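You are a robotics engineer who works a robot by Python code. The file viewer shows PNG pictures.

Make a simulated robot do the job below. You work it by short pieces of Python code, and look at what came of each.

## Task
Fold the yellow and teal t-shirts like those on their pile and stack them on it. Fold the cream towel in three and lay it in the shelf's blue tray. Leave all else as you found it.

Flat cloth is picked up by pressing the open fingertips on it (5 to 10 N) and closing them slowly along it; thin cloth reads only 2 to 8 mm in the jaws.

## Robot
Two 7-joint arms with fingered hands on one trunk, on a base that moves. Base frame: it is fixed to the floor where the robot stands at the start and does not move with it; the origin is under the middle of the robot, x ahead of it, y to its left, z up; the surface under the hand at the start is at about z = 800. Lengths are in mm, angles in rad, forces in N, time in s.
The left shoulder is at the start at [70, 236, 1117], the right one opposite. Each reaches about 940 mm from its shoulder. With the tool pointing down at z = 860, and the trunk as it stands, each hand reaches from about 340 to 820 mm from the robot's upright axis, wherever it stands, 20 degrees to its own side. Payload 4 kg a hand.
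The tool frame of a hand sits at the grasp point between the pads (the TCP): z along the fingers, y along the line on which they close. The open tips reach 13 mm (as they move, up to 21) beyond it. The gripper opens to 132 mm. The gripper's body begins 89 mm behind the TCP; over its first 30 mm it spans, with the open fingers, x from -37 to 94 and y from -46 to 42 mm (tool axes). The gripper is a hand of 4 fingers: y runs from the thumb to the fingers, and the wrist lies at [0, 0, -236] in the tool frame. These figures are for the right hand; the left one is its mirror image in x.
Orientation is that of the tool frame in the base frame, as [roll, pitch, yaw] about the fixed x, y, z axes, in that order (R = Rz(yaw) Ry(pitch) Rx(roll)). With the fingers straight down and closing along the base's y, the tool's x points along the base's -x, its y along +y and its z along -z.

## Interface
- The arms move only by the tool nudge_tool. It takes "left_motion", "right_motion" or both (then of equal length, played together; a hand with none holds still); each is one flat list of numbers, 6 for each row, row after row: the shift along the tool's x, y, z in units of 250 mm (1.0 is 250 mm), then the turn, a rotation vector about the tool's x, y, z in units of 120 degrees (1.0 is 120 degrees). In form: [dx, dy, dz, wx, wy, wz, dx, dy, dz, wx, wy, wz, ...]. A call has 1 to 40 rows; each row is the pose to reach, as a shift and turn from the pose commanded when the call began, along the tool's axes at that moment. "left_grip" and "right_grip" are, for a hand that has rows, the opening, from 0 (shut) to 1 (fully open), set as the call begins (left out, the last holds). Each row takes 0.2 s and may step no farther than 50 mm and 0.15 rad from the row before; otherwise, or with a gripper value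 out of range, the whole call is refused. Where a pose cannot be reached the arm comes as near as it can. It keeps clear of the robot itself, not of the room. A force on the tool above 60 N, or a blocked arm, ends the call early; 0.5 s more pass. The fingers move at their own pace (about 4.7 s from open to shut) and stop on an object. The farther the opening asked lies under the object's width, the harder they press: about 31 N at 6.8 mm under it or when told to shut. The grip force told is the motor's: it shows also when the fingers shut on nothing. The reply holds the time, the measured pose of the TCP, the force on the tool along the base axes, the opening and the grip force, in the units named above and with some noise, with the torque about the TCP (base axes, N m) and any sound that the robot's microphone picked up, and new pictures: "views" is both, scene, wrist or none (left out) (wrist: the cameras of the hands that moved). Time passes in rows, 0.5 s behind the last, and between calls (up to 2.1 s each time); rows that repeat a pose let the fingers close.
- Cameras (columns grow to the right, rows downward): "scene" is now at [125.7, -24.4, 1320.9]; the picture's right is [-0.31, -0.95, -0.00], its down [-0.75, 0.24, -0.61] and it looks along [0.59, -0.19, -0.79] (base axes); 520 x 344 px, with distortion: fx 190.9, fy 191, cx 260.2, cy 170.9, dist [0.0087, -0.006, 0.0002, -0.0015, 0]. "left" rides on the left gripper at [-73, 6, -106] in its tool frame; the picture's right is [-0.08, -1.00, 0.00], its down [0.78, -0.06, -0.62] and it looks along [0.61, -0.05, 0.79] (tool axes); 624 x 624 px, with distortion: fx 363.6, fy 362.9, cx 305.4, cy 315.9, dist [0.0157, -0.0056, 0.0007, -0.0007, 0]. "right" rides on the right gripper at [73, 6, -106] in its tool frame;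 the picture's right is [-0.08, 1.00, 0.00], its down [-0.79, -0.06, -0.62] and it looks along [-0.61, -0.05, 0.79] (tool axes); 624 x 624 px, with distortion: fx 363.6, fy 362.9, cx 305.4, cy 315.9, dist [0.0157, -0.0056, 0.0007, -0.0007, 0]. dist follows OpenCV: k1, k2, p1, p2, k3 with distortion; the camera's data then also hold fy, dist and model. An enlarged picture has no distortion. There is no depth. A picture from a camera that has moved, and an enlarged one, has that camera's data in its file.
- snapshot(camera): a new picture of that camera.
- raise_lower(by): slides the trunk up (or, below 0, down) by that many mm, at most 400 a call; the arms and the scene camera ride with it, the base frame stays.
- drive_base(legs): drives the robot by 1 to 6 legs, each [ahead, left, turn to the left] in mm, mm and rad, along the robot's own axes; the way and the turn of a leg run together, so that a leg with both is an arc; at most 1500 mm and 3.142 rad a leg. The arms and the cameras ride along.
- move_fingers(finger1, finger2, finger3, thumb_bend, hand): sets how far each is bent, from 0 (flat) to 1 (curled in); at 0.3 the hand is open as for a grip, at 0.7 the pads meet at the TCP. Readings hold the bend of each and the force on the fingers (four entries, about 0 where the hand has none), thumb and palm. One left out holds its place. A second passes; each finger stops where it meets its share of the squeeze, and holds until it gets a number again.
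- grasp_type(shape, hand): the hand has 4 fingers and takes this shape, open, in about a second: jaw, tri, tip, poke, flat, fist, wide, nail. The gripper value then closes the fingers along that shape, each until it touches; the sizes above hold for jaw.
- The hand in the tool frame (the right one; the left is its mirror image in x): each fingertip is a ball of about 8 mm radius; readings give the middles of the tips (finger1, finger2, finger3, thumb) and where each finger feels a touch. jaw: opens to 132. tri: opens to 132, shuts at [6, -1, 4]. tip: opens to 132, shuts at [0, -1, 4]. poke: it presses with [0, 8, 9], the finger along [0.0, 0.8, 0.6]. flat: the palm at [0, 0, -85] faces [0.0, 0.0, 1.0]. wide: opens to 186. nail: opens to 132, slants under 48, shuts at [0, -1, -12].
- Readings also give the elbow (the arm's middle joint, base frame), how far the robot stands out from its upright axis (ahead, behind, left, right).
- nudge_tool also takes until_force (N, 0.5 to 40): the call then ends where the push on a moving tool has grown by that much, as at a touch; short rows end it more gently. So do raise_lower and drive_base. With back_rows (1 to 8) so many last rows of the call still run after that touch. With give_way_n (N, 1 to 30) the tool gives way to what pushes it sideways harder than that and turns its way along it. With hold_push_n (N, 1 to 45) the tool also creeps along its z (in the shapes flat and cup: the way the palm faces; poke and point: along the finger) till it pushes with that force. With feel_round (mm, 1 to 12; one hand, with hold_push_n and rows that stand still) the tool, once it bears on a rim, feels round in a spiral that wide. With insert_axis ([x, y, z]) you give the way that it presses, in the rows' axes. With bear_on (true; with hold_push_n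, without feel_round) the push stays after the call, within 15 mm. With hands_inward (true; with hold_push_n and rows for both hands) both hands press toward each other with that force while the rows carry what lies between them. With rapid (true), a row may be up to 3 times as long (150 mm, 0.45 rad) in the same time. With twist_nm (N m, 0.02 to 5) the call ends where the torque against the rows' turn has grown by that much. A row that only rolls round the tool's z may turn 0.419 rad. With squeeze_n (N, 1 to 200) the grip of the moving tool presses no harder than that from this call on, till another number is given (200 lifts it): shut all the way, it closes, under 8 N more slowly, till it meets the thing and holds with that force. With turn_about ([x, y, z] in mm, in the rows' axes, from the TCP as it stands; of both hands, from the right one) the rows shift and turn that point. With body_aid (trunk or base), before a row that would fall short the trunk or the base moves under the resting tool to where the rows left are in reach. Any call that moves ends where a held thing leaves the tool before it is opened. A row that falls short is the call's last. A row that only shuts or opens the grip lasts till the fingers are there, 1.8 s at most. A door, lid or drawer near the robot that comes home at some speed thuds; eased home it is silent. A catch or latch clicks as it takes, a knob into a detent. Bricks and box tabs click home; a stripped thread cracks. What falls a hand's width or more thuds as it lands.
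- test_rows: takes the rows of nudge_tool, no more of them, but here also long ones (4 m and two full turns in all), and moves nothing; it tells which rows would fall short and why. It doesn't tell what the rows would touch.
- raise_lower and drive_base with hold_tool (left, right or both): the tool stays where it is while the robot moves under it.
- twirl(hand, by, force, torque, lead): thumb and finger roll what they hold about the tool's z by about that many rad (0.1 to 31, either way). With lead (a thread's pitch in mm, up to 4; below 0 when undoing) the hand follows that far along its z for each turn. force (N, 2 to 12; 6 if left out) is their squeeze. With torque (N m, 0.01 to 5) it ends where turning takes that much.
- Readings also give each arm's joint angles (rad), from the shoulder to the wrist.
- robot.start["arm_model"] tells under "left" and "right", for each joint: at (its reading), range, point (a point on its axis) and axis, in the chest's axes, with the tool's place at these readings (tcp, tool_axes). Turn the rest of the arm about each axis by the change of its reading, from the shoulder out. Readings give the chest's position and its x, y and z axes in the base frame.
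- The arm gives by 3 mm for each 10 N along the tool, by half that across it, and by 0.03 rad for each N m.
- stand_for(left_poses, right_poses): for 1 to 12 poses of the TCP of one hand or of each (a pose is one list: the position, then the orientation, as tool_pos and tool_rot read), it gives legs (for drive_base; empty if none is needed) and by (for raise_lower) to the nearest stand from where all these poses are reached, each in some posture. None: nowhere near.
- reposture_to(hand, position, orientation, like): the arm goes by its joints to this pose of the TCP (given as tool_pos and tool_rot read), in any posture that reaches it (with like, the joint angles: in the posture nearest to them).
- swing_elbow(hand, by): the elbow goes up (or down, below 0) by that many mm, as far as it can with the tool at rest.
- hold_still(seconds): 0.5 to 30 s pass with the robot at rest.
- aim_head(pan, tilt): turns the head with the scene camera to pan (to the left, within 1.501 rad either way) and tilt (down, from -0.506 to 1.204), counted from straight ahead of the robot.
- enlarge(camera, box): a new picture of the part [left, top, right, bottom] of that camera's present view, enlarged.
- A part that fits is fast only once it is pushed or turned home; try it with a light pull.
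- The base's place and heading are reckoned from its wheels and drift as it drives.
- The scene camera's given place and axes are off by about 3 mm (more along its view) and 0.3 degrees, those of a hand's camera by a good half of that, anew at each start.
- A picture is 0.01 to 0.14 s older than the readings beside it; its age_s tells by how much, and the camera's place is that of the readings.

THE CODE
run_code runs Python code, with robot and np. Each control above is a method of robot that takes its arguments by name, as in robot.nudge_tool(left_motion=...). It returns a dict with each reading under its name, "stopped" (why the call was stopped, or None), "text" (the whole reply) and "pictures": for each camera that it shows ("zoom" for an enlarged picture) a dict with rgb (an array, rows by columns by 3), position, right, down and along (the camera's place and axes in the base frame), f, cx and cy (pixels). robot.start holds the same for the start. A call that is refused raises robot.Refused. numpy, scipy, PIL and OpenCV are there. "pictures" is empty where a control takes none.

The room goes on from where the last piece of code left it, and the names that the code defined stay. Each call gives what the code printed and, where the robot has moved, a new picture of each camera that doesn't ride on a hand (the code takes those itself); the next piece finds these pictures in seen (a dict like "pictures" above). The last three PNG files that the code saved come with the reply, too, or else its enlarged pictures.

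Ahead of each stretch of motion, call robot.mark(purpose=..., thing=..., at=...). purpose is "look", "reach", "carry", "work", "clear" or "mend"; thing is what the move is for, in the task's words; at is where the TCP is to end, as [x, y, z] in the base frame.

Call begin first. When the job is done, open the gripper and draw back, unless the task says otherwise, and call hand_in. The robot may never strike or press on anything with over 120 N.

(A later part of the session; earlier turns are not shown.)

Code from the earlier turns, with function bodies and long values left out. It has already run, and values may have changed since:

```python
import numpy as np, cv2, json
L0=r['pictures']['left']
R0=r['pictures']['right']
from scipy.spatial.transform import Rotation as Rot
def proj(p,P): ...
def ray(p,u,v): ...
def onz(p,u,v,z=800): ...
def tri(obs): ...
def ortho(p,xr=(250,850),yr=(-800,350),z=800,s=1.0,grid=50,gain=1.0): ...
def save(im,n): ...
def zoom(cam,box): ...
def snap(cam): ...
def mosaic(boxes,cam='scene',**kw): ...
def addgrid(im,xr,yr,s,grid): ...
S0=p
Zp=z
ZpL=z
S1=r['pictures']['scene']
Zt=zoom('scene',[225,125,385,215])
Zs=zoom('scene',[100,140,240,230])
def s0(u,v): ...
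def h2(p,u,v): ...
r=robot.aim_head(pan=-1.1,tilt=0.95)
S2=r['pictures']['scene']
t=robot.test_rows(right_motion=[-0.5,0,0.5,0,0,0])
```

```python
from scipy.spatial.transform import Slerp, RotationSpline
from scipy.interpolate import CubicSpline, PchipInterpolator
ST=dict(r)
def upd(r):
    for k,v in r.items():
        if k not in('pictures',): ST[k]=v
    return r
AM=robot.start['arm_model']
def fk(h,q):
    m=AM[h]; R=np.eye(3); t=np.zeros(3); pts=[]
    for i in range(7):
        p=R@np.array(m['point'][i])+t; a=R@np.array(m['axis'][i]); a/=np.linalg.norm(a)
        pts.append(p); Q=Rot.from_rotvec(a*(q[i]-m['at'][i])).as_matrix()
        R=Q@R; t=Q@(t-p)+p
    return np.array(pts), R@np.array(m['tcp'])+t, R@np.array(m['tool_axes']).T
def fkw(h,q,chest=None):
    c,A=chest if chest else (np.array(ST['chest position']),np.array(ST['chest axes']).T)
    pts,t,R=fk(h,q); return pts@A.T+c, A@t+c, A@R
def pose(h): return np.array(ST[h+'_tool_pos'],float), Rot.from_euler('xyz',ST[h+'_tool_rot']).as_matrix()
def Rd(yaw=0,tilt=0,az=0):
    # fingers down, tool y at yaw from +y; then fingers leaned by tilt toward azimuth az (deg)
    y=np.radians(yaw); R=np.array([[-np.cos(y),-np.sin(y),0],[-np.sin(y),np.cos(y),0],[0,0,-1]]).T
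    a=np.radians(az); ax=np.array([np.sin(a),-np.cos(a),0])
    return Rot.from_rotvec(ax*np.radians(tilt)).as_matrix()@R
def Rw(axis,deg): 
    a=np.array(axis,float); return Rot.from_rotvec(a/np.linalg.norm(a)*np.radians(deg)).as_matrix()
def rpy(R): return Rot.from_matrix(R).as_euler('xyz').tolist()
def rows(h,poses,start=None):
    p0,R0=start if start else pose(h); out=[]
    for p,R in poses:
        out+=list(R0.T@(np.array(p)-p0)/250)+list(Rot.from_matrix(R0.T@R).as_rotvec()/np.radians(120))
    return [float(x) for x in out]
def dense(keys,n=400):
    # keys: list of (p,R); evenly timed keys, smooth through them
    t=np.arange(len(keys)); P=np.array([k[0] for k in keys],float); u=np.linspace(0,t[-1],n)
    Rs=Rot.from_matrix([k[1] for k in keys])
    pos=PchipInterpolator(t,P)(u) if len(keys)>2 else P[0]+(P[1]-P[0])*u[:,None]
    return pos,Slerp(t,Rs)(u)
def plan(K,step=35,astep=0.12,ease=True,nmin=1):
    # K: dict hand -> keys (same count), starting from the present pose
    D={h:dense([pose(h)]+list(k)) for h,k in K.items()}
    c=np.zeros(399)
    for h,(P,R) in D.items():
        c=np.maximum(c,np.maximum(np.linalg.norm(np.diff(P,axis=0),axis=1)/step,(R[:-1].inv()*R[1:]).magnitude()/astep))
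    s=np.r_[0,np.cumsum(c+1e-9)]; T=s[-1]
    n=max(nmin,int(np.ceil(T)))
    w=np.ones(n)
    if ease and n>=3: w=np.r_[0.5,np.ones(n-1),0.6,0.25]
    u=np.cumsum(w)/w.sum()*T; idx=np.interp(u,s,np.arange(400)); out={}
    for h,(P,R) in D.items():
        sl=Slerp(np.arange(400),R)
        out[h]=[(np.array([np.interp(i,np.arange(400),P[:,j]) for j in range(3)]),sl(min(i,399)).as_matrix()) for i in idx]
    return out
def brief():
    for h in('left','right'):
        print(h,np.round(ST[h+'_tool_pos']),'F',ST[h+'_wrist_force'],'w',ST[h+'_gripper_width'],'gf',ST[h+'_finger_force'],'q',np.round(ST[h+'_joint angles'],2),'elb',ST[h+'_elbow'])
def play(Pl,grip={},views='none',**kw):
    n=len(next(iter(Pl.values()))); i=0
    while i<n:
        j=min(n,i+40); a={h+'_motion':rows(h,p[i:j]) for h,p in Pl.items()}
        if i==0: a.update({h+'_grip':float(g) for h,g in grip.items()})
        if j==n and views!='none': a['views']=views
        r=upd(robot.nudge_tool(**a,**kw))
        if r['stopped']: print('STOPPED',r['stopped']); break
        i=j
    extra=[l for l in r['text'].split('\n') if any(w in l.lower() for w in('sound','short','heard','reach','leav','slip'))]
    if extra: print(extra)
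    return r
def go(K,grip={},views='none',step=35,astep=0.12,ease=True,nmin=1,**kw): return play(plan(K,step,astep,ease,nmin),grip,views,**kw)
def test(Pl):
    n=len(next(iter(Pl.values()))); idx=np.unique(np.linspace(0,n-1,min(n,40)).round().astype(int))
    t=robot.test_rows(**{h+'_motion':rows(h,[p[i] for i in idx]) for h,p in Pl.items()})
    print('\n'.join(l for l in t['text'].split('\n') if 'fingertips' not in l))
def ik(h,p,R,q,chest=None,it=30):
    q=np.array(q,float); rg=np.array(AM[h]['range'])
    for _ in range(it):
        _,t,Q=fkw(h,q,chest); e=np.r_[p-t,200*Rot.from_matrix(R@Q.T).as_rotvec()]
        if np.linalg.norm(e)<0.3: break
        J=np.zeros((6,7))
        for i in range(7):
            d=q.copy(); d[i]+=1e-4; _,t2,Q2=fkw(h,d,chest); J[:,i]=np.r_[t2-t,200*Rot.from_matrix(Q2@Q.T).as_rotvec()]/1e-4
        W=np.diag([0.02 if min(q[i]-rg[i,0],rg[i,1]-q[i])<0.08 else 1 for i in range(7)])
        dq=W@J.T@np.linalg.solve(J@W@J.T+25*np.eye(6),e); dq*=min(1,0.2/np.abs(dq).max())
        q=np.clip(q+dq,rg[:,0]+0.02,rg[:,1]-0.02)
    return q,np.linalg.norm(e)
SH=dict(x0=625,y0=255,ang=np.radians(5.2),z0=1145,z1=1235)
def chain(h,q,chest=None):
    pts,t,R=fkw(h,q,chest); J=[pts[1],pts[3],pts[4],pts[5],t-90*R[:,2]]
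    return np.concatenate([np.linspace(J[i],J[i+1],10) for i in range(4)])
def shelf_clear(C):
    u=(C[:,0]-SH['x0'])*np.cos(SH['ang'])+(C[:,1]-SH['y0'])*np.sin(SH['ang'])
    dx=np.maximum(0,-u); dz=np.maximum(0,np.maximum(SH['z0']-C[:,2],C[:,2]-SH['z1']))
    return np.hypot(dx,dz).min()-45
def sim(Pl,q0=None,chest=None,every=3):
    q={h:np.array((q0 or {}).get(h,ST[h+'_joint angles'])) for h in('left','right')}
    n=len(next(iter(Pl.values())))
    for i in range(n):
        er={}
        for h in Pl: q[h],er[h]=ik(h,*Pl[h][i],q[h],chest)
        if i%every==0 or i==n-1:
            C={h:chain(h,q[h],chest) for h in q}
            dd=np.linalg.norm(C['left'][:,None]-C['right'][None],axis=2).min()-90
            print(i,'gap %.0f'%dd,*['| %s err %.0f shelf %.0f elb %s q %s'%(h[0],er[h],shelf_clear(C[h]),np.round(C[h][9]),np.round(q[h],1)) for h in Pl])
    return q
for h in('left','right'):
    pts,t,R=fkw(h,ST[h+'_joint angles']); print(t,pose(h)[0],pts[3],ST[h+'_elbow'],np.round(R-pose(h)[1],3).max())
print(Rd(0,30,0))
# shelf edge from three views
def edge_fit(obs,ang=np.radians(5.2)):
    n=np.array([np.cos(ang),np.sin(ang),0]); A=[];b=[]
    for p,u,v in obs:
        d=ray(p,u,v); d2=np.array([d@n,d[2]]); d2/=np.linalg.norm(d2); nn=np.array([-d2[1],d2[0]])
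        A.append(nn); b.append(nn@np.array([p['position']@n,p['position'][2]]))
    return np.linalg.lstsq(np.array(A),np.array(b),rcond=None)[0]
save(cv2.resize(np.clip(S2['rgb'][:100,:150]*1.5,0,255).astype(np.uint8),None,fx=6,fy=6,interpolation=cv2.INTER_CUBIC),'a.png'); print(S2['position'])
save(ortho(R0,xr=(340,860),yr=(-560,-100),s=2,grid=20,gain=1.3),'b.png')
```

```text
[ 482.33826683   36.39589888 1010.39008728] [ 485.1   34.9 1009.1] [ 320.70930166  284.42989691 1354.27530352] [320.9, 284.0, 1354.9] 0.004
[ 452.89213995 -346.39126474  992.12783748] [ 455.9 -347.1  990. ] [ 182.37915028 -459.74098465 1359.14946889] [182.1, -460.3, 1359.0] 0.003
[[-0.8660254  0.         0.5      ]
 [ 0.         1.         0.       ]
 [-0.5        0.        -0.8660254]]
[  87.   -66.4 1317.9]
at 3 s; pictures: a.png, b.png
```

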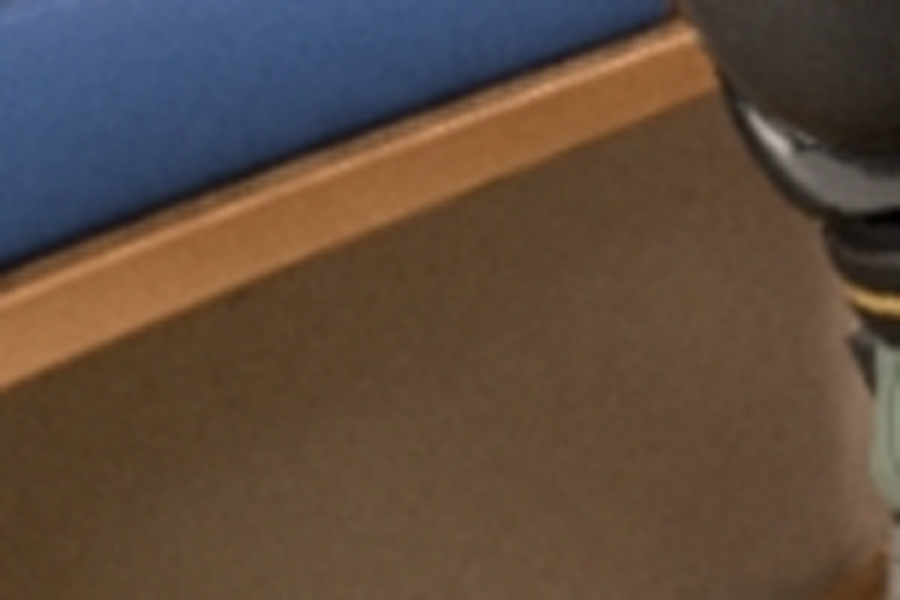

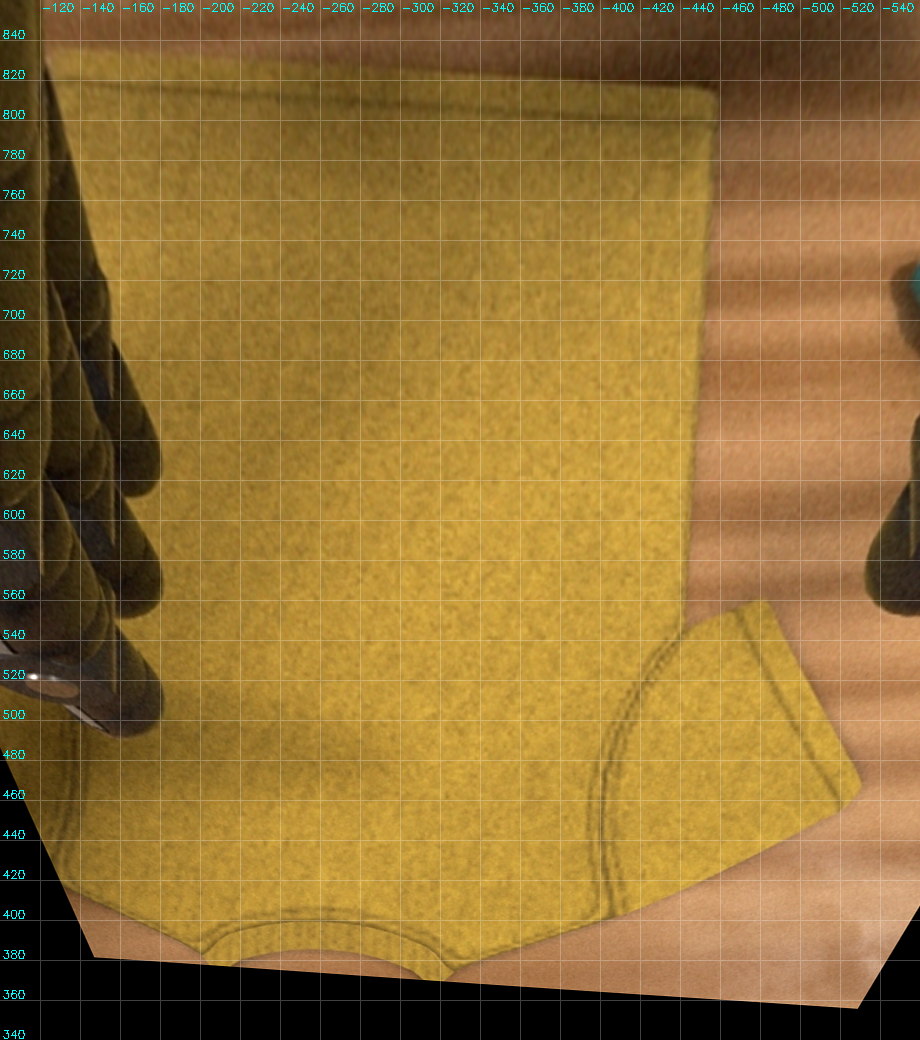

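```python
def s6(u,v): return (S2,(u+.5)/6-.5,(v+.5)/6-.5)
print('bottom',edge_fit([s6(0,392),s6(300,262),s0(500,134),s0(700,103),h2(Zt,100,501),h2(Zt,500,456)]))
print('top',edge_fit([s6(0,297),s6(300,175),s0(500,101),s0(700,75),h2(Zt,100,460),h2(Zt,500,417)]))
# shirt frame
def frame(o,ang):
    ang=np.radians(ang); ea=np.array([np.cos(ang),np.sin(ang),0]); eb=np.array([-np.sin(ang),np.cos(ang),0])
    return (lambda a,b,z=800: np.array([o[0],o[1],0])+a*ea+b*eb+[0,0,z]),(lambda x,y:(float((np.array([x-o[0],y-o[1],0]))@ea),float((np.array([x-o[0],y-o[1],0]))@eb))),ea,eb
W,AB,ea,eb=frame((371,-260),-4.3)
for n,xy in dict(hemL=(835,-131),hemR=(813,-460),slL=(505,-6),slL2=(590,-73),pitL=(573,-103),slR=(465,-531),slR2=(559,-485),pitR=(544,-442),shL=(418,-128),shR=(401,-404),cL=(374,-207),cR=(367,-315)).items(): print(n,np.round(AB(*xy)))
def arc(a,b0,bf,th,z0=815,k=0.85):
    r=b0-bf; return W(a,bf+r*np.cos(np.radians(th)),z0+k*abs(r)*np.sin(np.radians(th)))
Rk=[(np.array([600,-250,900]),Rd(-4,25,-4)),(W(435,148,840),Rd(-4.3,30,-4.3)),(W(435,148,815),Rd(-4.3,30,-4.3))]
Lk=[(W(135,260,930),Rd(-25)),(W(135,235,845),Rd(-40)),(W(135,235,818),Rd(-40))]
for th in (30,60,90,120,150,180):
    f=th/180
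    Rk.append((arc(435,148,90,th),Rw(ea,25*f)@Rd(-4.3,30+10*np.sin(np.radians(th)),-4.3)))
    Lk.append((arc(135,235,90,th),Rd(-40+60*f,30*f,-95)))
Pl=plan({'left':Lk,'right':Rk}); sim(Pl,every=2); test(Pl)
```

```text
bottom [ 616.06085259 1159.49594329]
top [ 616.02891612 1178.34883603]
hemL [453. 163.]
hemR [ 456. -166.]
slL [115. 263.]
slL2 [204. 203.]
pitL [190. 172.]
slR [ 114. -263.]
slR2 [ 204. -210.]
pitR [ 186. -169.]
shL [ 37. 135.]
shR [  41. -141.]
cL [-1. 53.]
cR [  0. -55.]
0 gap 246 | l err 0 shelf 109 elb [ 326.  275. 1350.] q [ 2.3  0.2 -2.   1.7 -1.2  0.7 -1.7] | r err 0 shelf 173 elb [ 191. -461. 1354.] q [-0.4  2.4  0.5  2.  -1.1  0.6  1. ]
2 gap 206 | l err 0 shelf 91 elb [ 340.  251. 1337.] q [ 2.3  0.1 -2.   1.6 -1.2  0.7 -1.9] | r err 0 shelf 152 elb [ 223. -455. 1341.] q [-0.5  2.4  0.5  2.1 -1.   0.4  1.1]
4 gap 166 | l err 0 shelf 80 elb [ 351.  233. 1324.] q [ 2.3  0.1 -2.1  1.6 -1.1  0.7 -2. ] | r err 0 shelf 133 elb [ 263. -433. 1330.] q [-0.6  2.5  0.6  2.  -0.9  0.2  1.2]
6 gap 125 | l err 0 shelf 79 elb [ 359.  222. 1312.] q [ 2.2  0.  -2.1  1.6 -1.1  0.6 -2.1] | r err 0 shelf 107 elb [ 312. -424. 1283.] q [-0.9  2.5  0.8  1.9 -0.9 -0.   1.2]
8 gap 104 | l err 0 shelf 80 elb [ 365.  214. 1302.] q [ 2.2  0.  -2.1  1.6 -1.   0.6 -2.1] | r err 15 shelf 60 elb [ 351. -408. 1231.] q [-1.1  2.5  1.   1.6 -1.1 -0.1  1.1]
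10 gap 157 | l err 0 shelf 85 elb [ 371.  206. 1291.] q [ 2.1 -0.  -2.1  1.6 -1.   0.6 -2.1] | r err 113 shelf 9 elb [ 351. -408. 1231.] q [-1.1  2.5  1.   1.4 -1.  -0.   1.1]
12 gap 210 | l err 0 shelf 93 elb [ 376.  198. 1279.] q [ 2.1 -0.  -2.2  1.6 -1.   0.5 -2.2] | r err 212 shelf -24 elb [ 351. -409. 1230.] q [-1.1  2.5  1.   1.2 -0.9 -0.   1.1]
14 gap 220 | l err 0 shelf 103 elb [ 385.  202. 1263.] q [ 2.1 -0.  -2.2  1.6 -0.9  0.5 -2.2] | r err 235 shelf -18 elb [ 351. -410. 1228.] q [-1.1  2.5  0.9  1.2 -0.8 -0.   1.1]
16 gap 185 | l err 0 shelf 84 elb [ 375.  213. 1284.] q [ 2.1  0.  -2.1  1.5 -1.   0.6 -2. ] | r err 186 shelf -12 elb [ 351. -410. 1228.] q [-1.1  2.5  0.9  1.3 -0.7 -0.1  1.1]
18 gap 138 | l err 0 shelf 89 elb [ 373.  190. 1283.] q [ 2.1 -0.  -2.   1.4 -1.   0.6 -1.8] | r err 136 shelf -0 elb [ 351. -410. 1227.] q [-1.1  2.5  0.9  1.3 -0.6 -0.1  1.1]
20 gap 93 | l err 0 shelf 97 elb [ 373.  152. 1268.] q [ 2.1 -0.2 -1.9  1.3 -1.   0.6 -1.7] | r err 93 shelf 13 elb [ 351. -411. 1225.] q [-1.1  2.5  0.8  1.3 -0.5 -0.   1.1]
22 gap 68 | l err 0 shelf 105 elb [ 374.  111. 1235.] q [ 2.  -0.3 -1.9  1.1 -1.   0.6 -1.5] | r err 67 shelf 25 elb [ 351. -413. 1223.] q [-1.1  2.5  0.7  1.3 -0.4  0.   1.1]
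24 gap 79 | l err 0 shelf 120 elb [ 376.   84. 1188.] q [ 1.8 -0.4 -1.8  1.  -0.9  0.5 -1.4] | r err 71 shelf 31 elb [ 350. -415. 1220.] q [-1.1  2.5  0.6  1.3 -0.3  0.2  1.2]
26 gap 125 | l err 0 shelf 138 elb [ 383.   84. 1142.] q [ 1.7 -0.4 -1.8  1.  -0.8  0.4 -1.3] | r err 100 shelf 27 elb [ 350. -417. 1219.] q [-1.1  2.5  0.6  1.2 -0.1  0.3  1.2]
27 gap 134 | l err 0 shelf 140 elb [ 384.   86. 1135.] q [ 1.7 -0.4 -1.8  1.  -0.8  0.4 -1.3] | r err 106 shelf 26 elb [ 350. -417. 1219.] q [-1.1  2.5  0.5  1.2 -0.1  0.4  1.3]
left hand would fall short: row 21, 22, 23 (row 21: the arm would meet the other arm; short by 10.0 mm and 0.017 rad; another posture of the arm reaches the last pose; with body_aid the robot looks for a place from which the rows are in reach)
right hand would fall short: row 10, 11, 12, 13, 14, 15, 16, 17, 18, 19, 20, 21, 22, 23, 24, 25, 26, 27, 28 (row 10: joint 1, 2 at its end (1 is at the shoulder); short by 35.0 mm and 0.0 rad; another posture of the arm reaches the last pose; with body_aid the robot looks for a place from which the rows are in reach)
at 3 s; pictures: scene
```

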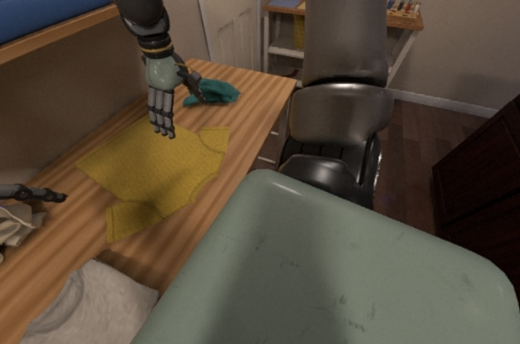

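```python
SH.update(x0=595,y0=255,z0=1157,z1=1235)
def fkJ(h,q,chest=None):
    m=AM[h]; R=np.eye(3); t=np.zeros(3); pts=[];ax=[]
    for i in range(7):
        p=R@MP[h][i]+t; a=R@MA[h][i]; pts.append(p); ax.append(a)
        th=q[i]-m['at'][i]; Kx=np.array([[0,-a[2],a[1]],[a[2],0,-a[0]],[-a[1],a[0],0]])
        Q=np.eye(3)+np.sin(th)*Kx+(1-np.cos(th))*Kx@Kx
        R=Q@R; t=Q@(t-p)+p
    c,A=chest if chest else (np.array(ST['chest position']),np.array(ST['chest axes']).T)
    pts=np.array(pts)@A.T+c; ax=np.array(ax)@A.T; tc=A@(R@np.array(m['tcp'])+t)+c; RR=A@R@np.array(m['tool_axes']).T
    J=np.vstack([np.cross(ax,tc-pts).T,200*ax.T]); return pts,tc,RR,J
MP={h:np.array(AM[h]['point']) for h in AM}; MA={h:np.array(AM[h]['axis'])/np.linalg.norm(AM[h]['axis'],axis=1)[:,None] for h in AM}
def ik(h,p,R,q,chest=None,it=40):
    q=np.array(q,float); rg=np.array(AM[h]['range'])
    for _ in range(it):
        _,t,Q,J=fkJ(h,q,chest); e=np.r_[p-t,200*Rot.from_matrix(R@Q.T).as_rotvec()]
        if np.linalg.norm(e)<0.3: break
        dq=J.T@np.linalg.solve(J@J.T+25*np.eye(6),e)
        w=np.where(((q-rg[:,0]<0.1)&(dq<0))|((rg[:,1]-q<0.1)&(dq>0)),0.01,1.0); Wm=np.diag(w)
        dq=Wm@J.T@np.linalg.solve(J@Wm@J.T+25*np.eye(6),e); dq*=min(1,0.3/np.abs(dq).max())
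        q=np.clip(q+dq,rg[:,0]+0.02,rg[:,1]-0.02)
    return q,np.linalg.norm(e)
def sols(h,p,R,chest=None,n=80,show=True):
    rg=np.array(AM[h]['range']); rng=np.random.default_rng(0); out=[]
    for _ in range(n):
        q,e=ik(h,p,R,rng.uniform(rg[:,0],rg[:,1]),chest,80)
        if e<1 and all(np.abs(q-o).max()>0.25 for o in out): out.append(q)
    out.sort(key=lambda q:q[2])
    if show:
        for q in out:
            C=chain(h,q,chest); print(np.round(q,2),'marg %.2f'%np.minimum(q-rg[:,0],rg[:,1]-q).min(),'elb',np.round(C[9]),'J5',np.round(C[19]),'shelf %.0f'%shelf_clear(C))
    return out
for tl in (0,15,30):
    print('tilt',tl); sols('right',W(435,148,815),Rd(-4.3,tl,-4.3))
print('left near'); sols('left',W(135,235,815),Rd(-40));
print('left near end'); sols('left',W(135,-55,815),Rd(20,30,-95));
```

```text
tilt 0
tilt 15
[ 1.43 -0.06 -0.28  0.11 -0.62 -1.2  -0.74] marg 0.07 elb [ 417. -206. 1098.] J5 [ 696. -190. 1058.] shelf 45
[ 1.18 -0.09 -0.11  0.56 -0.17 -1.48 -1.19] marg 0.31 elb [ 402. -201. 1015.] J5 [ 681. -164. 1031.] shelf 69
[ 1.41 -0.21  0.12  0.12  0.63 -1.21 -1.95] marg 0.08 elb [ 411. -167. 1094.] J5 [ 684. -108. 1052.] shelf 50
tilt 30
[ 1.86  0.05 -2.55  0.96 -0.63  0.26  1.24] marg 0.02 elb [ 411. -235. 1190.] J5 [ 644. -126. 1076.] shelf 23
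[ 1.7   0.16 -2.07  0.86 -0.92  0.02  0.88] marg 0.49 elb [ 416. -264. 1148.] J5 [ 658. -132. 1087.] shelf 18
[ 1.53  0.21 -1.59  0.77 -1.09 -0.3   0.57] marg 0.38 elb [ 416. -276. 1104.] J5 [ 670. -154. 1091.] shelf 20
[ 1.33  0.2  -1.    0.73 -1.14 -0.76  0.21] marg 0.33 elb [ 410. -278. 1050.] J5 [ 675. -187. 1075.] shelf 37
[ 1.22  0.17 -0.74  0.77 -1.09 -0.97  0.03] marg 0.37 elb [ 403. -274. 1021.] J5 [ 672. -199. 1059.] shelf 53
[ 1.03  0.08 -0.35  0.9  -0.81 -1.29 -0.44] marg 0.48 elb [ 383. -253.  964.] J5 [ 654. -201. 1022.] shelf 90
[ 0.91 -0.01 -0.23  1.03 -0.24 -1.42 -1.05] marg 0.39 elb [ 363. -223.  928.] J5 [ 631. -170.  996.] shelf 92
[ 0.89 -0.07 -0.22  1.04  0.12 -1.42 -1.4 ] marg 0.33 elb [ 358. -205.  923.] J5 [ 625. -144.  991.] shelf 92
[ 1.   -0.28  0.    0.85  0.93 -1.21 -2.28] marg 0.12 elb [ 368. -140.  963.] J5 [ 640.  -84. 1016.] shelf 92
[ 1.08 -0.37  0.24  0.78  1.07 -1.02 -2.53] marg 0.03 elb [ 373. -118.  990.] J5 [ 648.  -78. 1036.] shelf 76
left near
[ 2.11 -0.1  -2.31  1.56 -0.78  0.54 -2.16] marg 0.26 elb [ 376.  178. 1274.] J5 [ 483.  -31. 1119.] shelf 93
[ 1.73  0.06 -1.77  1.43 -1.41  0.19 -2.47] marg 0.06 elb [ 415.  224. 1167.] J5 [ 509.  -39. 1128.] shelf 71
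left near end
[ 1.79 -0.38 -2.07  1.05 -0.56  0.48 -1.04] marg 0.02 elb [ 378.   81. 1169.] J5 [ 480. -166. 1078.] shelf 127
[ 1.63 -0.35 -1.8   0.97 -0.87  0.33 -1.32] marg 0.05 elb [ 385.   86. 1129.] J5 [ 490. -172. 1086.] shelf 115
[ 1.48 -0.37 -1.52  0.86 -1.1   0.11 -1.57] marg 0.03 elb [ 382.   82. 1091.] J5 [ 507. -171. 1089.] shelf 98
at 3 s; pictures: none, as the robot has not moved
```

```python
def chest_at(x,y,dz=0,hd=0):
    A=Rot.from_euler('z',hd).as_matrix(); return (np.array([x+5,y+2,1116.6+dz]),A)
def side_keys(W,ea,ang,sg,tilt=33,roll=25,ltilt=30,bf=90):
    F=[];N=[]
    for th in (0,30,60,90,120,150,180):
        f=th/180; s=np.sin(np.radians(th)); c=np.cos(np.radians(th))
        F.append((W(435,sg*(bf+(148-bf)*c),815+0.85*(148-bf)*s),Rw(ea,sg*roll*f)@Rd(ang,tilt+8*s,ang)))
        N.append((W(135,sg*(bf+(235-bf)*c),815+0.85*(235-bf)*s),Rd(ang+sg*(-36+60*f),ltilt*f,ang-sg*90)))
    return F,N
print(np.round(Rw(ea,25)@np.array([0,0,-1]),2))
F,N=side_keys(W,ea,-4.3,1)
for bx,by,dz in [(40,-100,0),(50,-160,0),(50,-160,-80)]:
  for q3 in (-0.25,-0.7):
    ch=chest_at(bx,by,dz); print('base',bx,by,dz,q3)
    S=sols('right',*F[0],ch,n=40,show=False); qr=min(S,key=lambda q:abs(q[2]-q3)+abs(q[4]+(0.3 if q3>-.5 else 1)))
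    ql,_=ik('left',*N[0],ST['left_joint angles'],ch,100)
    sim({'left':N,'right':F},{'left':ql,'right':qr},ch,every=3)
```

```text
[ 0.03  0.42 -0.91]
base 40 -100 0 -0.25
0 gap 96 | l err 0 shelf 82 elb [ 420.  194. 1270.] q [ 2.1  0.2 -2.2  1.9 -0.9  0.3 -2.3] | r err 0 shelf 99 elb [ 390. -302.  909.] q [ 0.8 -0.  -0.4  1.2 -0.3 -1.5 -0.7]
3 gap 50 | l err 0 shelf 67 elb [ 412.  170. 1291.] q [ 2.1  0.2 -1.9  1.8 -1.   0.5 -1.6] | r err 0 shelf 74 elb [ 355. -314.  868.] q [ 0.7 -0.  -0.1  1.5 -0.4 -1.4 -0.8]
6 gap -43 | l err 0 shelf 102 elb [ 456.  102. 1159.] q [ 1.7 -0.  -1.9  1.5 -0.8  0.2 -1.1] | r err 0 shelf 117 elb [ 353. -272.  873.] q [ 0.7 -0.2  0.4  1.4 -0.7 -1.4 -1. ]
base 40 -100 0 -0.7
0 gap 102 | l err 0 shelf 82 elb [ 420.  194. 1270.] q [ 2.1  0.2 -2.2  1.9 -0.9  0.3 -2.3] | r err 0 shelf 91 elb [ 416. -321.  947.] q [ 1.   0.  -0.5  1.1 -0.9 -1.4 -0.1]
3 gap 68 | l err 0 shelf 67 elb [ 412.  170. 1291.] q [ 2.1  0.2 -1.9  1.8 -1.   0.5 -1.6] | r err 0 shelf 74 elb [ 387. -369.  906.] q [ 0.8  0.1 -0.3  1.4 -1.  -1.3 -0.1]
6 gap 35 | l err 0 shelf 102 elb [ 456.  102. 1159.] q [ 1.7 -0.  -1.9  1.5 -0.8  0.2 -1.1] | r err 0 shelf 117 elb [ 376. -387.  896.] q [ 0.8  0.2  0.   1.2 -1.2 -1.1 -0.1]
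base 50 -160 0 -0.25
0 gap 99 | l err 0 shelf 78 elb [ 414.  189. 1271.] q [ 2.1  0.4 -2.3  2.  -1.   0.3 -2.3] | r err 0 shelf 99 elb [ 404. -334.  922.] q [ 0.9 -0.1 -0.5  1.1 -0.3 -1.5 -0.7]
3 gap 60 | l err 0 shelf 67 elb [ 407.  167. 1297.] q [ 2.2  0.3 -1.9  1.9 -1.   0.5 -1.6] | r err 0 shelf 74 elb [ 369. -366.  873.] q [ 0.7 -0.1 -0.3  1.5 -0.3 -1.4 -0.7]
6 gap -23 | l err 0 shelf 94 elb [ 466.  100. 1170.] q [ 1.7  0.1 -1.9  1.7 -0.7  0.1 -1.1] | r err 0 shelf 117 elb [ 349. -319.  863.] q [ 0.6 -0.2  0.2  1.4 -0.6 -1.4 -0.9]
base 50 -160 0 -0.7
0 gap 102 | l err 0 shelf 78 elb [ 414.  189. 1271.] q [ 2.1  0.4 -2.3  2.  -1.   0.3 -2.3] | r err 0 shelf 85 elb [ 432. -349.  965.] q [ 1.  -0.1 -0.6  1.  -0.9 -1.3 -0. ]
3 gap 68 | l err 0 shelf 67 elb [ 407.  167. 1297.] q [ 2.2  0.3 -1.9  1.9 -1.   0.5 -1.6] | r err 0 shelf 70 elb [ 407. -412.  917.] q [ 0.9  0.1 -0.4  1.4 -1.  -1.3  0.1]
6 gap 62 | l err 0 shelf 94 elb [ 466.  100. 1170.] q [ 1.7  0.1 -1.9  1.7 -0.7  0.1 -1.1] | r err 0 shelf 115 elb [ 386. -437.  895.] q [ 0.8  0.1 -0.2  1.3 -1.2 -1.   0. ]
base 50 -160 -80 -0.25
0 gap 75 | l err 0 shelf 89 elb [ 383.  197. 1235.] q [ 2.3  0.4 -2.2  2.  -1.   0.5 -2.3] | r err 0 shelf 99 elb [ 414. -313.  864.] q [ 1.  -0.2 -0.5  1.2  0.2 -1.6 -1.1]
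3 gap 35 | l err 0 shelf 67 elb [ 379.  167. 1254.] q [ 2.3  0.3 -1.9  1.8 -1.   0.7 -1.7] | r err 0 shelf 74 elb [ 389. -336.  821.] q [ 0.8 -0.1 -0.3  1.5  0.2 -1.6 -1.2]
6 gap -63 | l err 0 shelf 108 elb [ 454.  108. 1137.] q [ 1.9  0.2 -1.8  1.8 -0.8  0.3 -1.1] | r err 0 shelf 117 elb [ 367. -293.  810.] q [ 0.7 -0.3  0.1  1.5  0.1 -1.6 -1.5]
base 50 -160 -80 -0.7
0 gap 102 | l err 0 shelf 89 elb [ 383.  197. 1235.] q [ 2.3  0.4 -2.2  2.  -1.   0.5 -2.3] | r err 0 shelf 87 elb [ 447. -329.  928.] q [ 1.2 -0.1 -0.5  0.9 -1.2 -1.5  0.1]
3 gap 68 | l err 0 shelf 67 elb [ 379.  167. 1254.] q [ 2.3  0.3 -1.9  1.8 -1.   0.7 -1.7] | r err 0 shelf 72 elb [ 432. -368.  879.] q [ 1.  -0.1 -0.2  1.3 -1.4 -1.5  0.2]
6 gap -9 | l err 0 shelf 108 elb [ 454.  108. 1137.] q [ 1.9  0.2 -1.8  1.8 -0.8  0.3 -1.1] | r err 0 shelf 117 elb [ 407. -338.  844.] q [ 0.9 -0.2  0.3  1.3 -1.4 -1.5 -0.1]
at 3 s; pictures: none, as the robot has not moved
```

```python
robot.mark(purpose='reach',thing='yellow t-shirt',at=[515,-115,1059])
upd(robot.drive_base(legs=[[25,-150,0]])); print(ST['stopped'],ST['robot x, y, heading'])
upd(robot.raise_lower(by=50))
r=upd(robot.aim_head(pan=-0.2,tilt=0.85)); brief(); print(ST['chest position'])
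def table_view(xr=(250,900),yr=(-800,300),s=1.1,gain=1.3,z=800,grid=50,bw=130):
    p=snap('scene'); X,Y=np.meshgrid(np.linspace(*xr,12),np.linspace(*yr,12)); uv=proj(p,np.stack([X,Y,np.full_like(X,z)],-1)).reshape(-1,2)
    uv=uv[~np.isnan(uv).any(1)]; lo=np.maximum(uv.min(0)-3,0); hi=np.minimum(uv.max(0)+3,[520,344]); bh=int(bw*2/3)
    us=np.linspace(lo[0],max(lo[0],hi[0]-bw),max(1,int(np.ceil((hi[0]-lo[0]-8)/(bw-8))))); vs=np.linspace(lo[1],max(lo[1],hi[1]-bh),max(1,int(np.ceil((hi[1]-lo[1]-8)/(bh-8)))))
    return mosaic([[u,v,min(520,u+bw),min(344,v+bh)] for u in us for v in vs],xr=xr,yr=yr,s=s,gain=float(gain),z=z,grid=grid)
save(table_view(),'a.png')
ch=None
S=sols('right',*F[0],n=60)
```

```text
None [21.1, -148.6, 0.005]
left [ 511. -116. 1060.] F [0.0, 0.1, 0.0] w 131.8 gf 0.1 q [ 2.37  0.22 -1.98  1.74 -1.24  0.72 -1.66] elb [346.0, 133.1, 1405.0]
right [ 482. -498. 1040.] F [-0.1, 0.0, 0.0] w 131.8 gf 0.2 q [-0.33  2.4   0.44  2.01 -1.16  0.67  0.9 ] elb [208.1, -612.0, 1408.9]
[28.7, -152.4, 1167.3]
[ 1.7  -0.25 -2.5   0.77 -0.72  0.17  1.38] marg 0.06 elb [ 428. -283. 1185.] J5 [ 635. -129. 1071.] shelf 30
[ 1.53 -0.14 -1.93  0.64 -0.97 -0.2   0.91] marg 0.26 elb [ 435. -308. 1143.] J5 [ 655. -142. 1084.] shelf 21
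[ 1.43 -0.1  -1.58  0.61 -1.01 -0.47  0.65] marg 0.30 elb [ 434. -320. 1118.] J5 [ 665. -162. 1084.] shelf 24
[ 1.26 -0.06 -1.11  0.66 -0.93 -0.86  0.28] marg 0.34 elb [ 428. -338. 1075.] J5 [ 669. -191. 1065.] shelf 46
[ 1.03 -0.08 -0.71  0.83 -0.59 -1.19 -0.28] marg 0.33 elb [ 404. -340. 1011.] J5 [ 650. -203. 1026.] shelf 86
[ 0.93 -0.12 -0.6   0.9  -0.24 -1.28 -0.68] marg 0.28 elb [ 386. -327.  984.] J5 [ 631. -190. 1007.] shelf 99
[ 0.87 -0.21 -0.52  0.9   0.21 -1.28 -1.15] marg 0.19 elb [ 371. -300.  972.] J5 [ 616. -161.  995.] shelf 99
[ 0.88 -0.33 -0.38  0.82  0.61 -1.19 -1.6 ] marg 0.07 elb [ 364. -262.  982.] J5 [ 611. -127.  998.] shelf 99
at 8 s; pictures: scene, a.png
```

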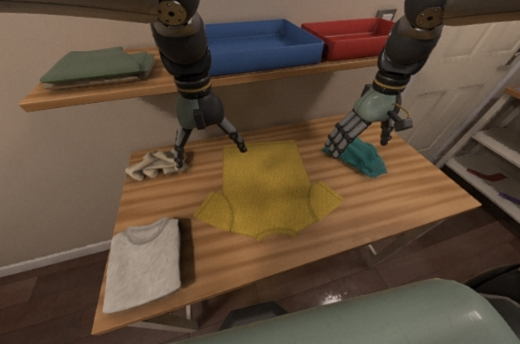

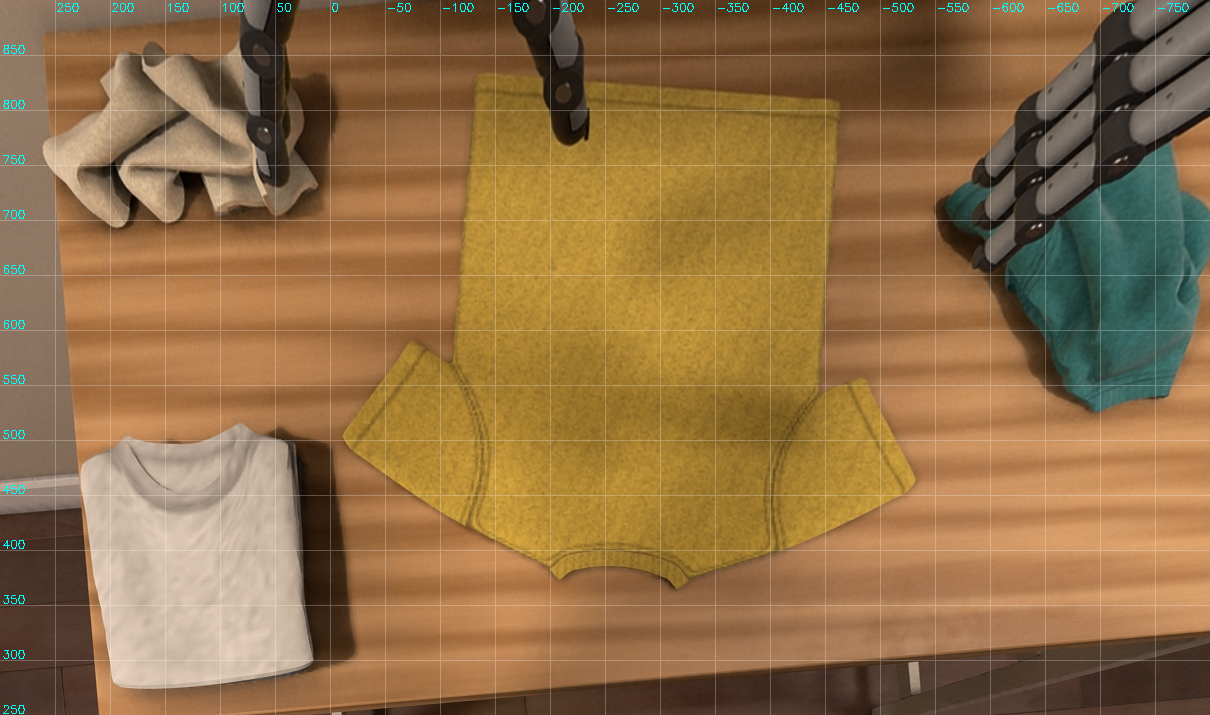

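```python
save(cv2.resize(np.clip(zoom('scene',[15,35,175,125])['rgb']*1.4,0,255).astype(np.uint8),None,fx=2,fy=2,interpolation=cv2.INTER_CUBIC),'a.png')
Ztray=zoom('scene',[195,5,345,95]); save(cv2.resize(Ztray['rgb'],None,fx=2,fy=2,interpolation=cv2.INTER_CUBIC),'b.png')
save(cv2.resize(np.clip(zoom('scene',[310,120,400,185])['rgb']*1.4,0,255).astype(np.uint8),None,fx=2,fy=2,interpolation=cv2.INTER_CUBIC),'c.png')
S3=snap('scene')
tp=np.array([640,-330,930.]); tR=Rd(-4.3,36,-4.3)
S=sols('right',tp,tR,n=80)
def jpath(h,q1):
    q0=np.array(ST[h+'_joint angles'])
    for f in np.linspace(0,1,9):
        q=q0+f*(q1-q0); C=chain(h,q); print(np.round(fkw(h,q)[1]),'elb',np.round(C[9]),'shelf %.0f'%shelf_clear(C))
qq=min(S,key=lambda q:abs(q[2]+0.6)+abs(q[4]+0.7)); print(qq); jpath('right',qq)
```

```text
[ 2.34  0.36 -2.54  2.05 -0.71 -0.25  1.57] marg 0.02 elb [ 352. -492. 1380.] J5 [ 473. -317. 1194.] shelf 94
[ 2.03  0.62 -2.08  2.01 -1.11 -0.38  1.41] marg 0.36 elb [ 370. -566. 1287.] J5 [ 482. -323. 1197.] shelf 94
[ 1.72  0.7  -1.67  1.98 -1.38 -0.51  1.32] marg 0.09 elb [ 378. -587. 1208.] J5 [ 490. -328. 1198.] shelf 94
[ 0.75  0.48 -0.87  2.01  1.16 -1.98 -1.75] marg 0.03 elb [ 328. -527.  948.] J5 [ 464. -304. 1054.] shelf 94
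[ 0.41  0.03 -0.16  2.07 -0.18 -1.87 -1.17] marg 0.14 elb [ 263. -391.  862.] J5 [ 457. -346. 1062.] shelf 94
[ 0.41 -0.11 -0.01  2.06 -0.53 -1.89 -1.02] marg 0.12 elb [ 263. -347.  864.] J5 [ 462. -356. 1064.] shelf 94
[ 0.46 -0.31  0.21  2.03 -0.98 -1.94 -0.83] marg 0.06 elb [ 272. -286.  884.] J5 [ 471. -367. 1066.] shelf 94
[-1.06  2.55  1.    2.02 -1.06 -0.36  1.43] marg 0.02 elb [ 368. -560. 1300.] J5 [ 481. -322. 1197.] shelf 94
[ 0.41426468 -0.11394274 -0.00859419  2.05850731 -0.53197312 -1.88576732
 -1.0151025 ]
[ 478. -497. 1042.] elb [ 208. -612. 1409.] shelf 139
[ 537. -541. 1032.] elb [ 166. -683. 1336.] shelf 120
[ 588. -577. 1024.] elb [ 136. -725. 1241.] shelf 107
[ 627. -604. 1011.] elb [ 124. -733. 1135.] shelf 104
[ 653. -613.  990.] elb [ 132. -705. 1031.] shelf 114
[ 669. -594.  959.] elb [ 158. -646.  943.] shelf 131
[ 675. -539.  929.] elb [ 194. -560.  881.] shelf 140
[ 668. -447.  914.] elb [ 233. -457.  855.] shelf 123
[ 640. -330.  930.] elb [ 263. -347.  864.] shelf 94
at 8 s; pictures: a.png, b.png, c.png
```

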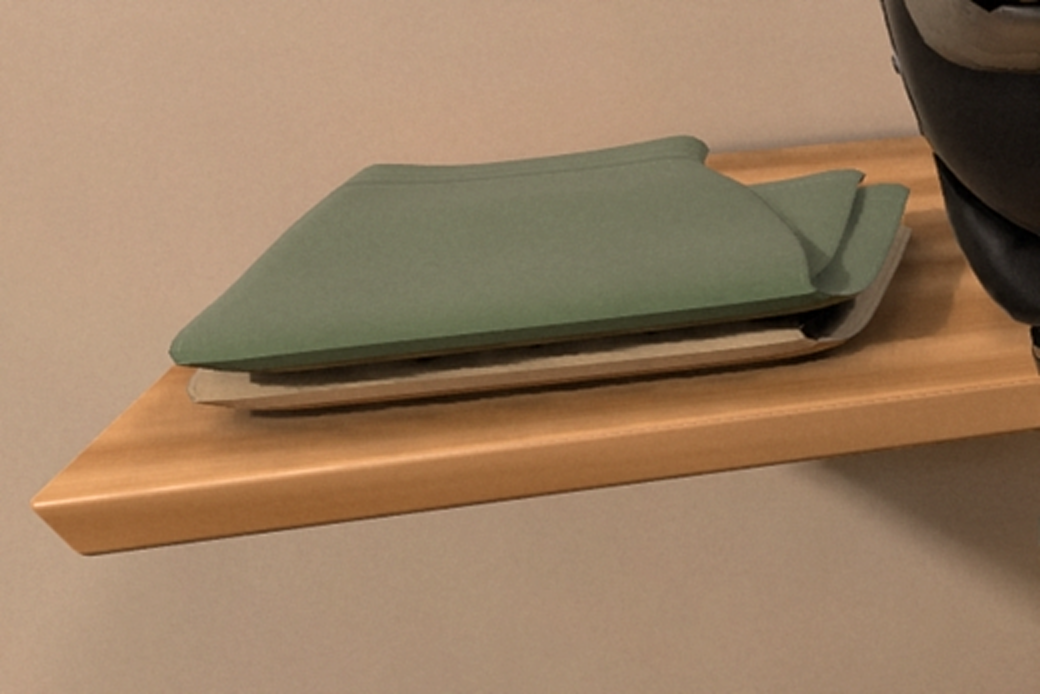

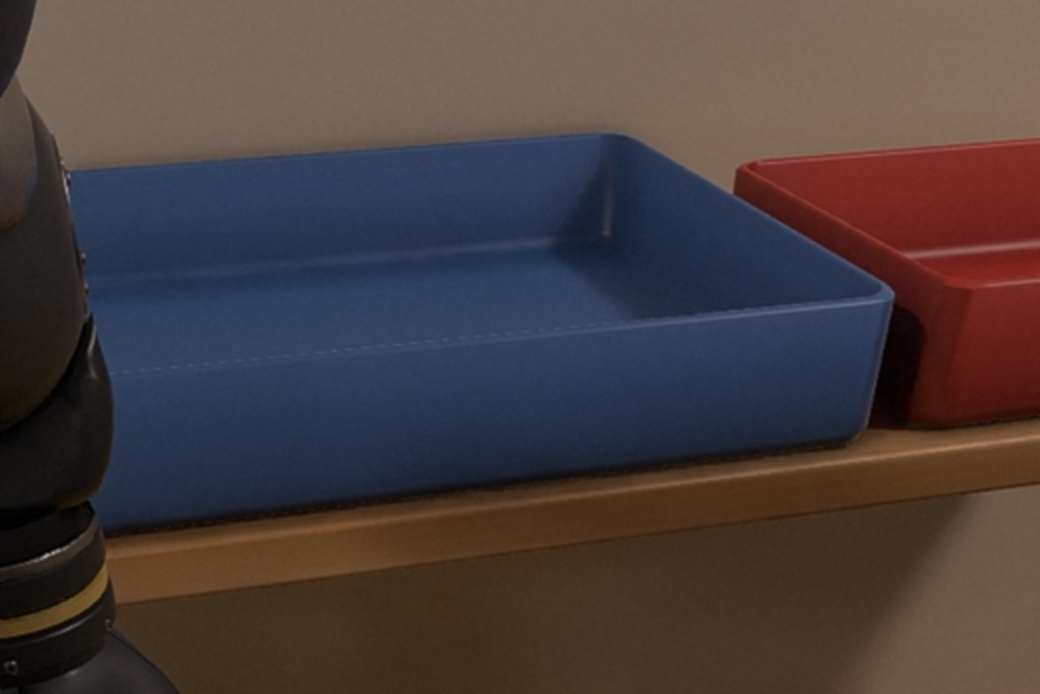

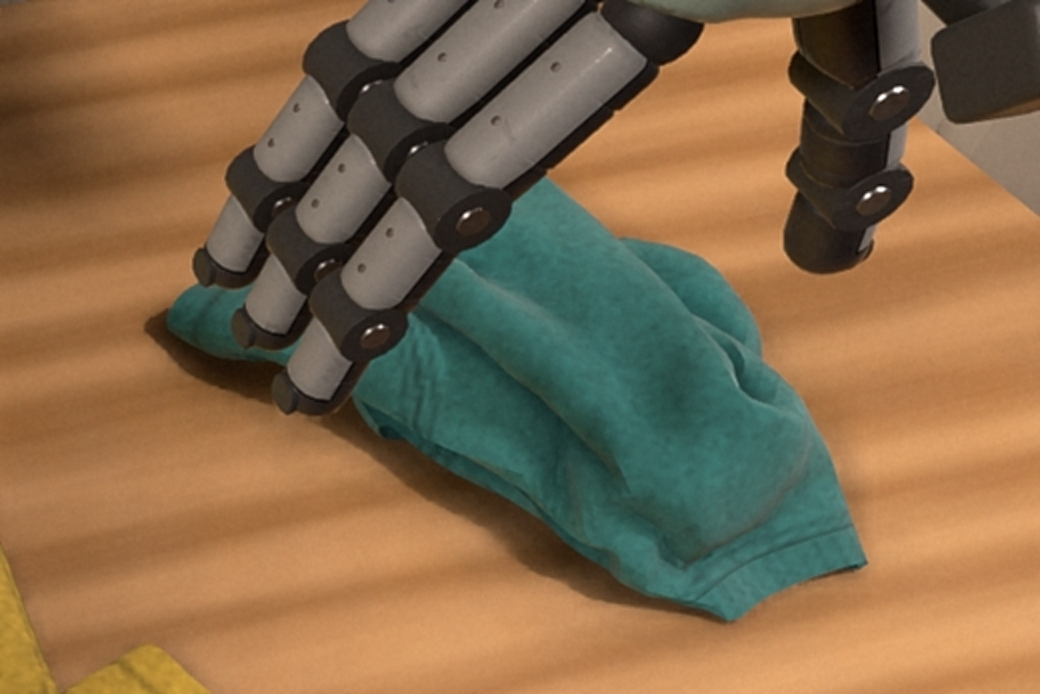

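```python
for tp,tl,sel in [((750,-330,880),36,-0.7),((600,-450,950),30,-1.7)]:
    tp=np.array(tp,float); tR=Rd(-4.3,tl,-4.3)
    S=sols('right',tp,tR,n=80)
    qq=min(S,key=lambda q:abs(q[2]-sel)+abs(q[4]+1)); print('->',np.round(qq,2)); jpath('right',qq)
```

```text
[ 2.06  0.31 -2.49  1.59 -0.65 -0.17  1.34] marg 0.07 elb [ 405. -475. 1303.] J5 [ 576. -320. 1141.] shelf 25
[ 1.89  0.47 -2.16  1.56 -0.88 -0.29  1.15] marg 0.40 elb [ 407. -519. 1251.] J5 [ 583. -327. 1144.] shelf 20
[ 1.65  0.56 -1.77  1.52 -1.08 -0.46  0.97] marg 0.39 elb [ 405. -546. 1185.] J5 [ 592. -338. 1145.] shelf 13
[ 1.43  0.58 -1.43  1.49 -1.22 -0.62  0.83] marg 0.25 elb [ 401. -550. 1130.] J5 [ 599. -350. 1143.] shelf 8
[ 1.16  0.51 -0.97  1.45 -1.38 -0.87  0.65] marg 0.08 elb [ 392. -533. 1058.] J5 [ 607. -367. 1133.] shelf 5
[ 0.7  -0.   -0.42  1.48  1.25 -1.56 -2.35] marg 0.21 elb [ 340. -374.  919.] J5 [ 570. -261. 1039.] shelf 48
[ 0.57  0.05 -0.19  1.63 -0.17 -1.58 -1.15] marg 0.43 elb [ 310. -399.  893.] J5 [ 552. -347. 1029.] shelf 48
[ 0.73  0.07 -0.06  1.46 -1.35 -1.54 -0.11] marg 0.12 elb [ 351. -408.  931.] J5 [ 597. -397. 1068.] shelf 48
[ 0.65  0.04 -0.06  1.55 -0.93 -1.57 -0.52] marg 0.43 elb [ 330. -399.  909.] J5 [ 575. -385. 1048.] shelf 48
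-> [ 1.16  0.51 -0.97  1.45 -1.38 -0.87  0.65]
[ 478. -497. 1042.] elb [ 208. -612. 1409.] shelf 139
[ 505. -590. 1047.] elb [ 154. -670. 1362.] shelf 142
[ 516. -661. 1019.] elb [ 122. -711. 1292.] shelf 156
[ 530. -694.  963.] elb [ 118. -732. 1212.] shelf 174
[ 559. -680.  898.] elb [ 143. -731. 1135.] shelf 179
[ 604. -624.  846.] elb [ 194. -708. 1074.] shelf 158
[ 657. -537.  822.] elb [ 261. -665. 1039.] shelf 111
[ 708. -435.  834.] elb [ 332. -606. 1034.] shelf 55
[ 750. -330.  880.] elb [ 392. -533. 1058.] shelf 5
[ 2.45  0.82 -2.54  2.12 -0.87 -0.14  1.2 ] marg 0.02 elb [ 275. -629. 1344.] J5 [ 452. -443. 1227.] shelf 109
[ 2.23  0.97 -2.21  2.1  -1.11 -0.21  1.13] marg 0.36 elb [ 280. -659. 1285.] J5 [ 456. -446. 1229.] shelf 109
[ 1.88  1.05 -1.75  2.08 -1.33 -0.29  1.08] marg 0.13 elb [ 288. -673. 1223.] J5 [ 461. -450. 1230.] shelf 109
[ 1.68  1.06 -1.5   2.07 -1.44 -0.33  1.06] marg 0.02 elb [ 293. -673. 1192.] J5 [ 464. -452. 1230.] shelf 109
[-0.55  2.55  0.31  2.14 -0.59 -0.08  1.29] marg 0.02 elb [ 273. -574. 1402.] J5 [ 448. -440. 1225.] shelf 109
[-0.72  2.3   0.64  2.12 -0.91 -0.15  1.19] marg 0.27 elb [ 275. -634. 1336.] J5 [ 453. -443. 1227.] shelf 109
[-1.13  2.11  1.22  2.09 -1.26 -0.26  1.1 ] marg 0.02 elb [ 284. -670. 1244.] J5 [ 459. -449. 1229.] shelf 109
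-> [ 1.88  1.05 -1.75  2.08 -1.33 -0.29  1.08]
[ 478. -497. 1042.] elb [ 208. -612. 1409.] shelf 139
[ 468. -585. 1049.] elb [ 138. -658. 1382.] shelf 172
[ 452. -635. 1024.] elb [  91. -695. 1331.] shelf 204
[ 451. -644.  982.] elb [  74. -720. 1268.] shelf 223
[ 470. -616.  940.] elb [  90. -733. 1209.] shelf 221
[ 501. -566.  913.] elb [ 132. -734. 1169.] shelf 200
[ 536. -510.  907.] elb [ 188. -723. 1156.] shelf 169
[ 569. -468.  919.] elb [ 245. -702. 1175.] shelf 137
[ 600. -450.  950.] elb [ 288. -673. 1223.] shelf 109
at 8 s; pictures: none, as the robot has not moved
```

```python
def jeval(h,q1,q0=None,chest=None):
    q0=np.array(ST[h+'_joint angles']) if q0 is None else q0; T=[];sc=[];ez=[]
    for f in np.linspace(0,1,21):
        q=q0+f*(q1-q0); C=chain(h,q,chest); T.append(fkw(h,q,chest)[1]); sc.append(shelf_clear(C)); ez.append(C[9,2])
    T=np.array(T); d=T[-1]-T[0]; u=np.clip((T-T[0])@d/(d@d),0,1); dev=np.linalg.norm(T-T[0]-u[:,None]*d,axis=1).max()
    return 'dev %.0f minz %.0f shelf %.0f elbz %.0f'%(dev,T[:,2].min(),min(sc),min(ez))
for tp,tl,az in [((760,-400,870),36,5),((780,-330,860),36,5),((740,-480,900),40,5),((790,-250,860),35,0)]:
    tp=np.array(tp,float); tR=Rd(az,tl,az); print(tp)
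    for q in sols('right',tp,tR,n=60,show=False):
        if q[2]>-1 and q[0]>0: print('  ',np.round(q,2),jeval('right',q))
```

```text
[ 760. -400.  870.]
   [ 1.03  0.66 -0.8   1.44 -1.24 -0.73  0.22] dev 230 minz 845 shelf 28 elbz 1032
   [ 0.86  0.5  -0.42  1.41 -1.36 -0.96  0.03] dev 242 minz 848 shelf 38 elbz 984
   [ 0.73 -0.18  0.08  1.43  1.28 -1.43 -2.98] dev 446 minz 865 shelf 27 elbz 900
   [ 0.57 -0.06  0.09  1.6   0.16 -1.53 -1.9 ] dev 328 minz 870 shelf 23 elbz 879
   [ 0.7   0.11  0.17  1.43 -1.3  -1.42 -0.53] dev 271 minz 857 shelf 57 elbz 915
   [ 0.57 -0.05  0.18  1.59 -0.31 -1.53 -1.51] dev 299 minz 870 shelf 45 elbz 881
   [ 0.66  0.03  0.24  1.48 -1.1  -1.49 -0.78] dev 276 minz 863 shelf 57 elbz 902
   [ 0.83 -0.32  0.32  1.4   1.41 -1.25  2.98] dev 492 minz 862 shelf 34 elbz 907
   [ 2.05 -0.37  2.54  1.56  0.59 -0.15  1.87] dev 841 minz 757 shelf 29 elbz 1056
[ 780. -330.  860.]
   [ 1.12  0.52 -0.95  1.34 -1.17 -0.76  0.27] dev 248 minz 818 shelf 14 elbz 1027
   [ 0.86  0.31 -0.38  1.32 -1.23 -1.13 -0.11] dev 269 minz 827 shelf 45 elbz 961
   [ 0.76  0.17 -0.16  1.35 -1.12 -1.31 -0.4 ] dev 278 minz 834 shelf 61 elbz 930
   [ 0.6  -0.04 -0.06  1.5  -0.07 -1.47 -1.51] dev 312 minz 854 shelf 46 elbz 885
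   [ 0.62 -0.01 -0.03  1.48 -0.39 -1.46 -1.22] dev 297 minz 852 shelf 61 elbz 890
   [ 0.66  0.04 -0.03  1.44 -0.74 -1.43 -0.88] dev 287 minz 846 shelf 61 elbz 901
   [ 0.76 -0.33  0.11  1.34  1.17 -1.26 -2.85] dev 436 minz 850 shelf 26 elbz 893
[ 740. -480.  900.]
   [ 1.13  0.95 -0.99  1.6  -1.1  -0.52  0.25] dev 199 minz 886 shelf 58 elbz 1084
   [ 0.93  0.85 -0.65  1.58 -1.22 -0.65  0.14] dev 200 minz 890 shelf 59 elbz 1042
   [ 0.81  0.72 -0.38  1.55 -1.33 -0.79  0.03] dev 204 minz 891 shelf 60 elbz 1002
   [ 0.67 -0.05  0.16  1.6   1.09 -1.59 -2.89] dev 434 minz 900 shelf 29 elbz 898
   [ 0.58 -0.09  0.32  1.7   0.19 -1.58 -2.16] dev 346 minz 900 shelf 32 elbz 880
   [ 0.59 -0.11  0.41  1.7  -0.17 -1.58 -1.89] dev 321 minz 900 shelf 37 elbz 880
   [ 0.73 -0.04  0.62  1.53 -1.41 -1.58 -0.84] dev 283 minz 900 shelf 61 elbz 910
   [ 1.98 -0.35  2.25  1.64  0.86 -0.34  1.8 ] dev 836 minz 807 shelf 52 elbz 1054
[ 790. -250.  860.]
   [ 1.19  0.3  -0.99  1.17 -1.2  -0.89  0.4 ] dev 276 minz 788 shelf 4 elbz 1011
   [ 0.91  0.14 -0.46  1.22 -1.06 -1.28 -0.11] dev 300 minz 804 shelf 46 elbz 952
   [ 0.71 -0.01 -0.32  1.37 -0.19 -1.46 -1.06] dev 319 minz 836 shelf 58 elbz 904
   [ 0.74  0.02 -0.31  1.34 -0.46 -1.44 -0.8 ] dev 311 minz 828 shelf 58 elbz 912
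   [ 0.76 -0.29 -0.21  1.22  1.06 -1.29 -2.36] dev 409 minz 844 shelf 3 elbz 895
at 8 s; pictures: none, as the robot has not moved
```

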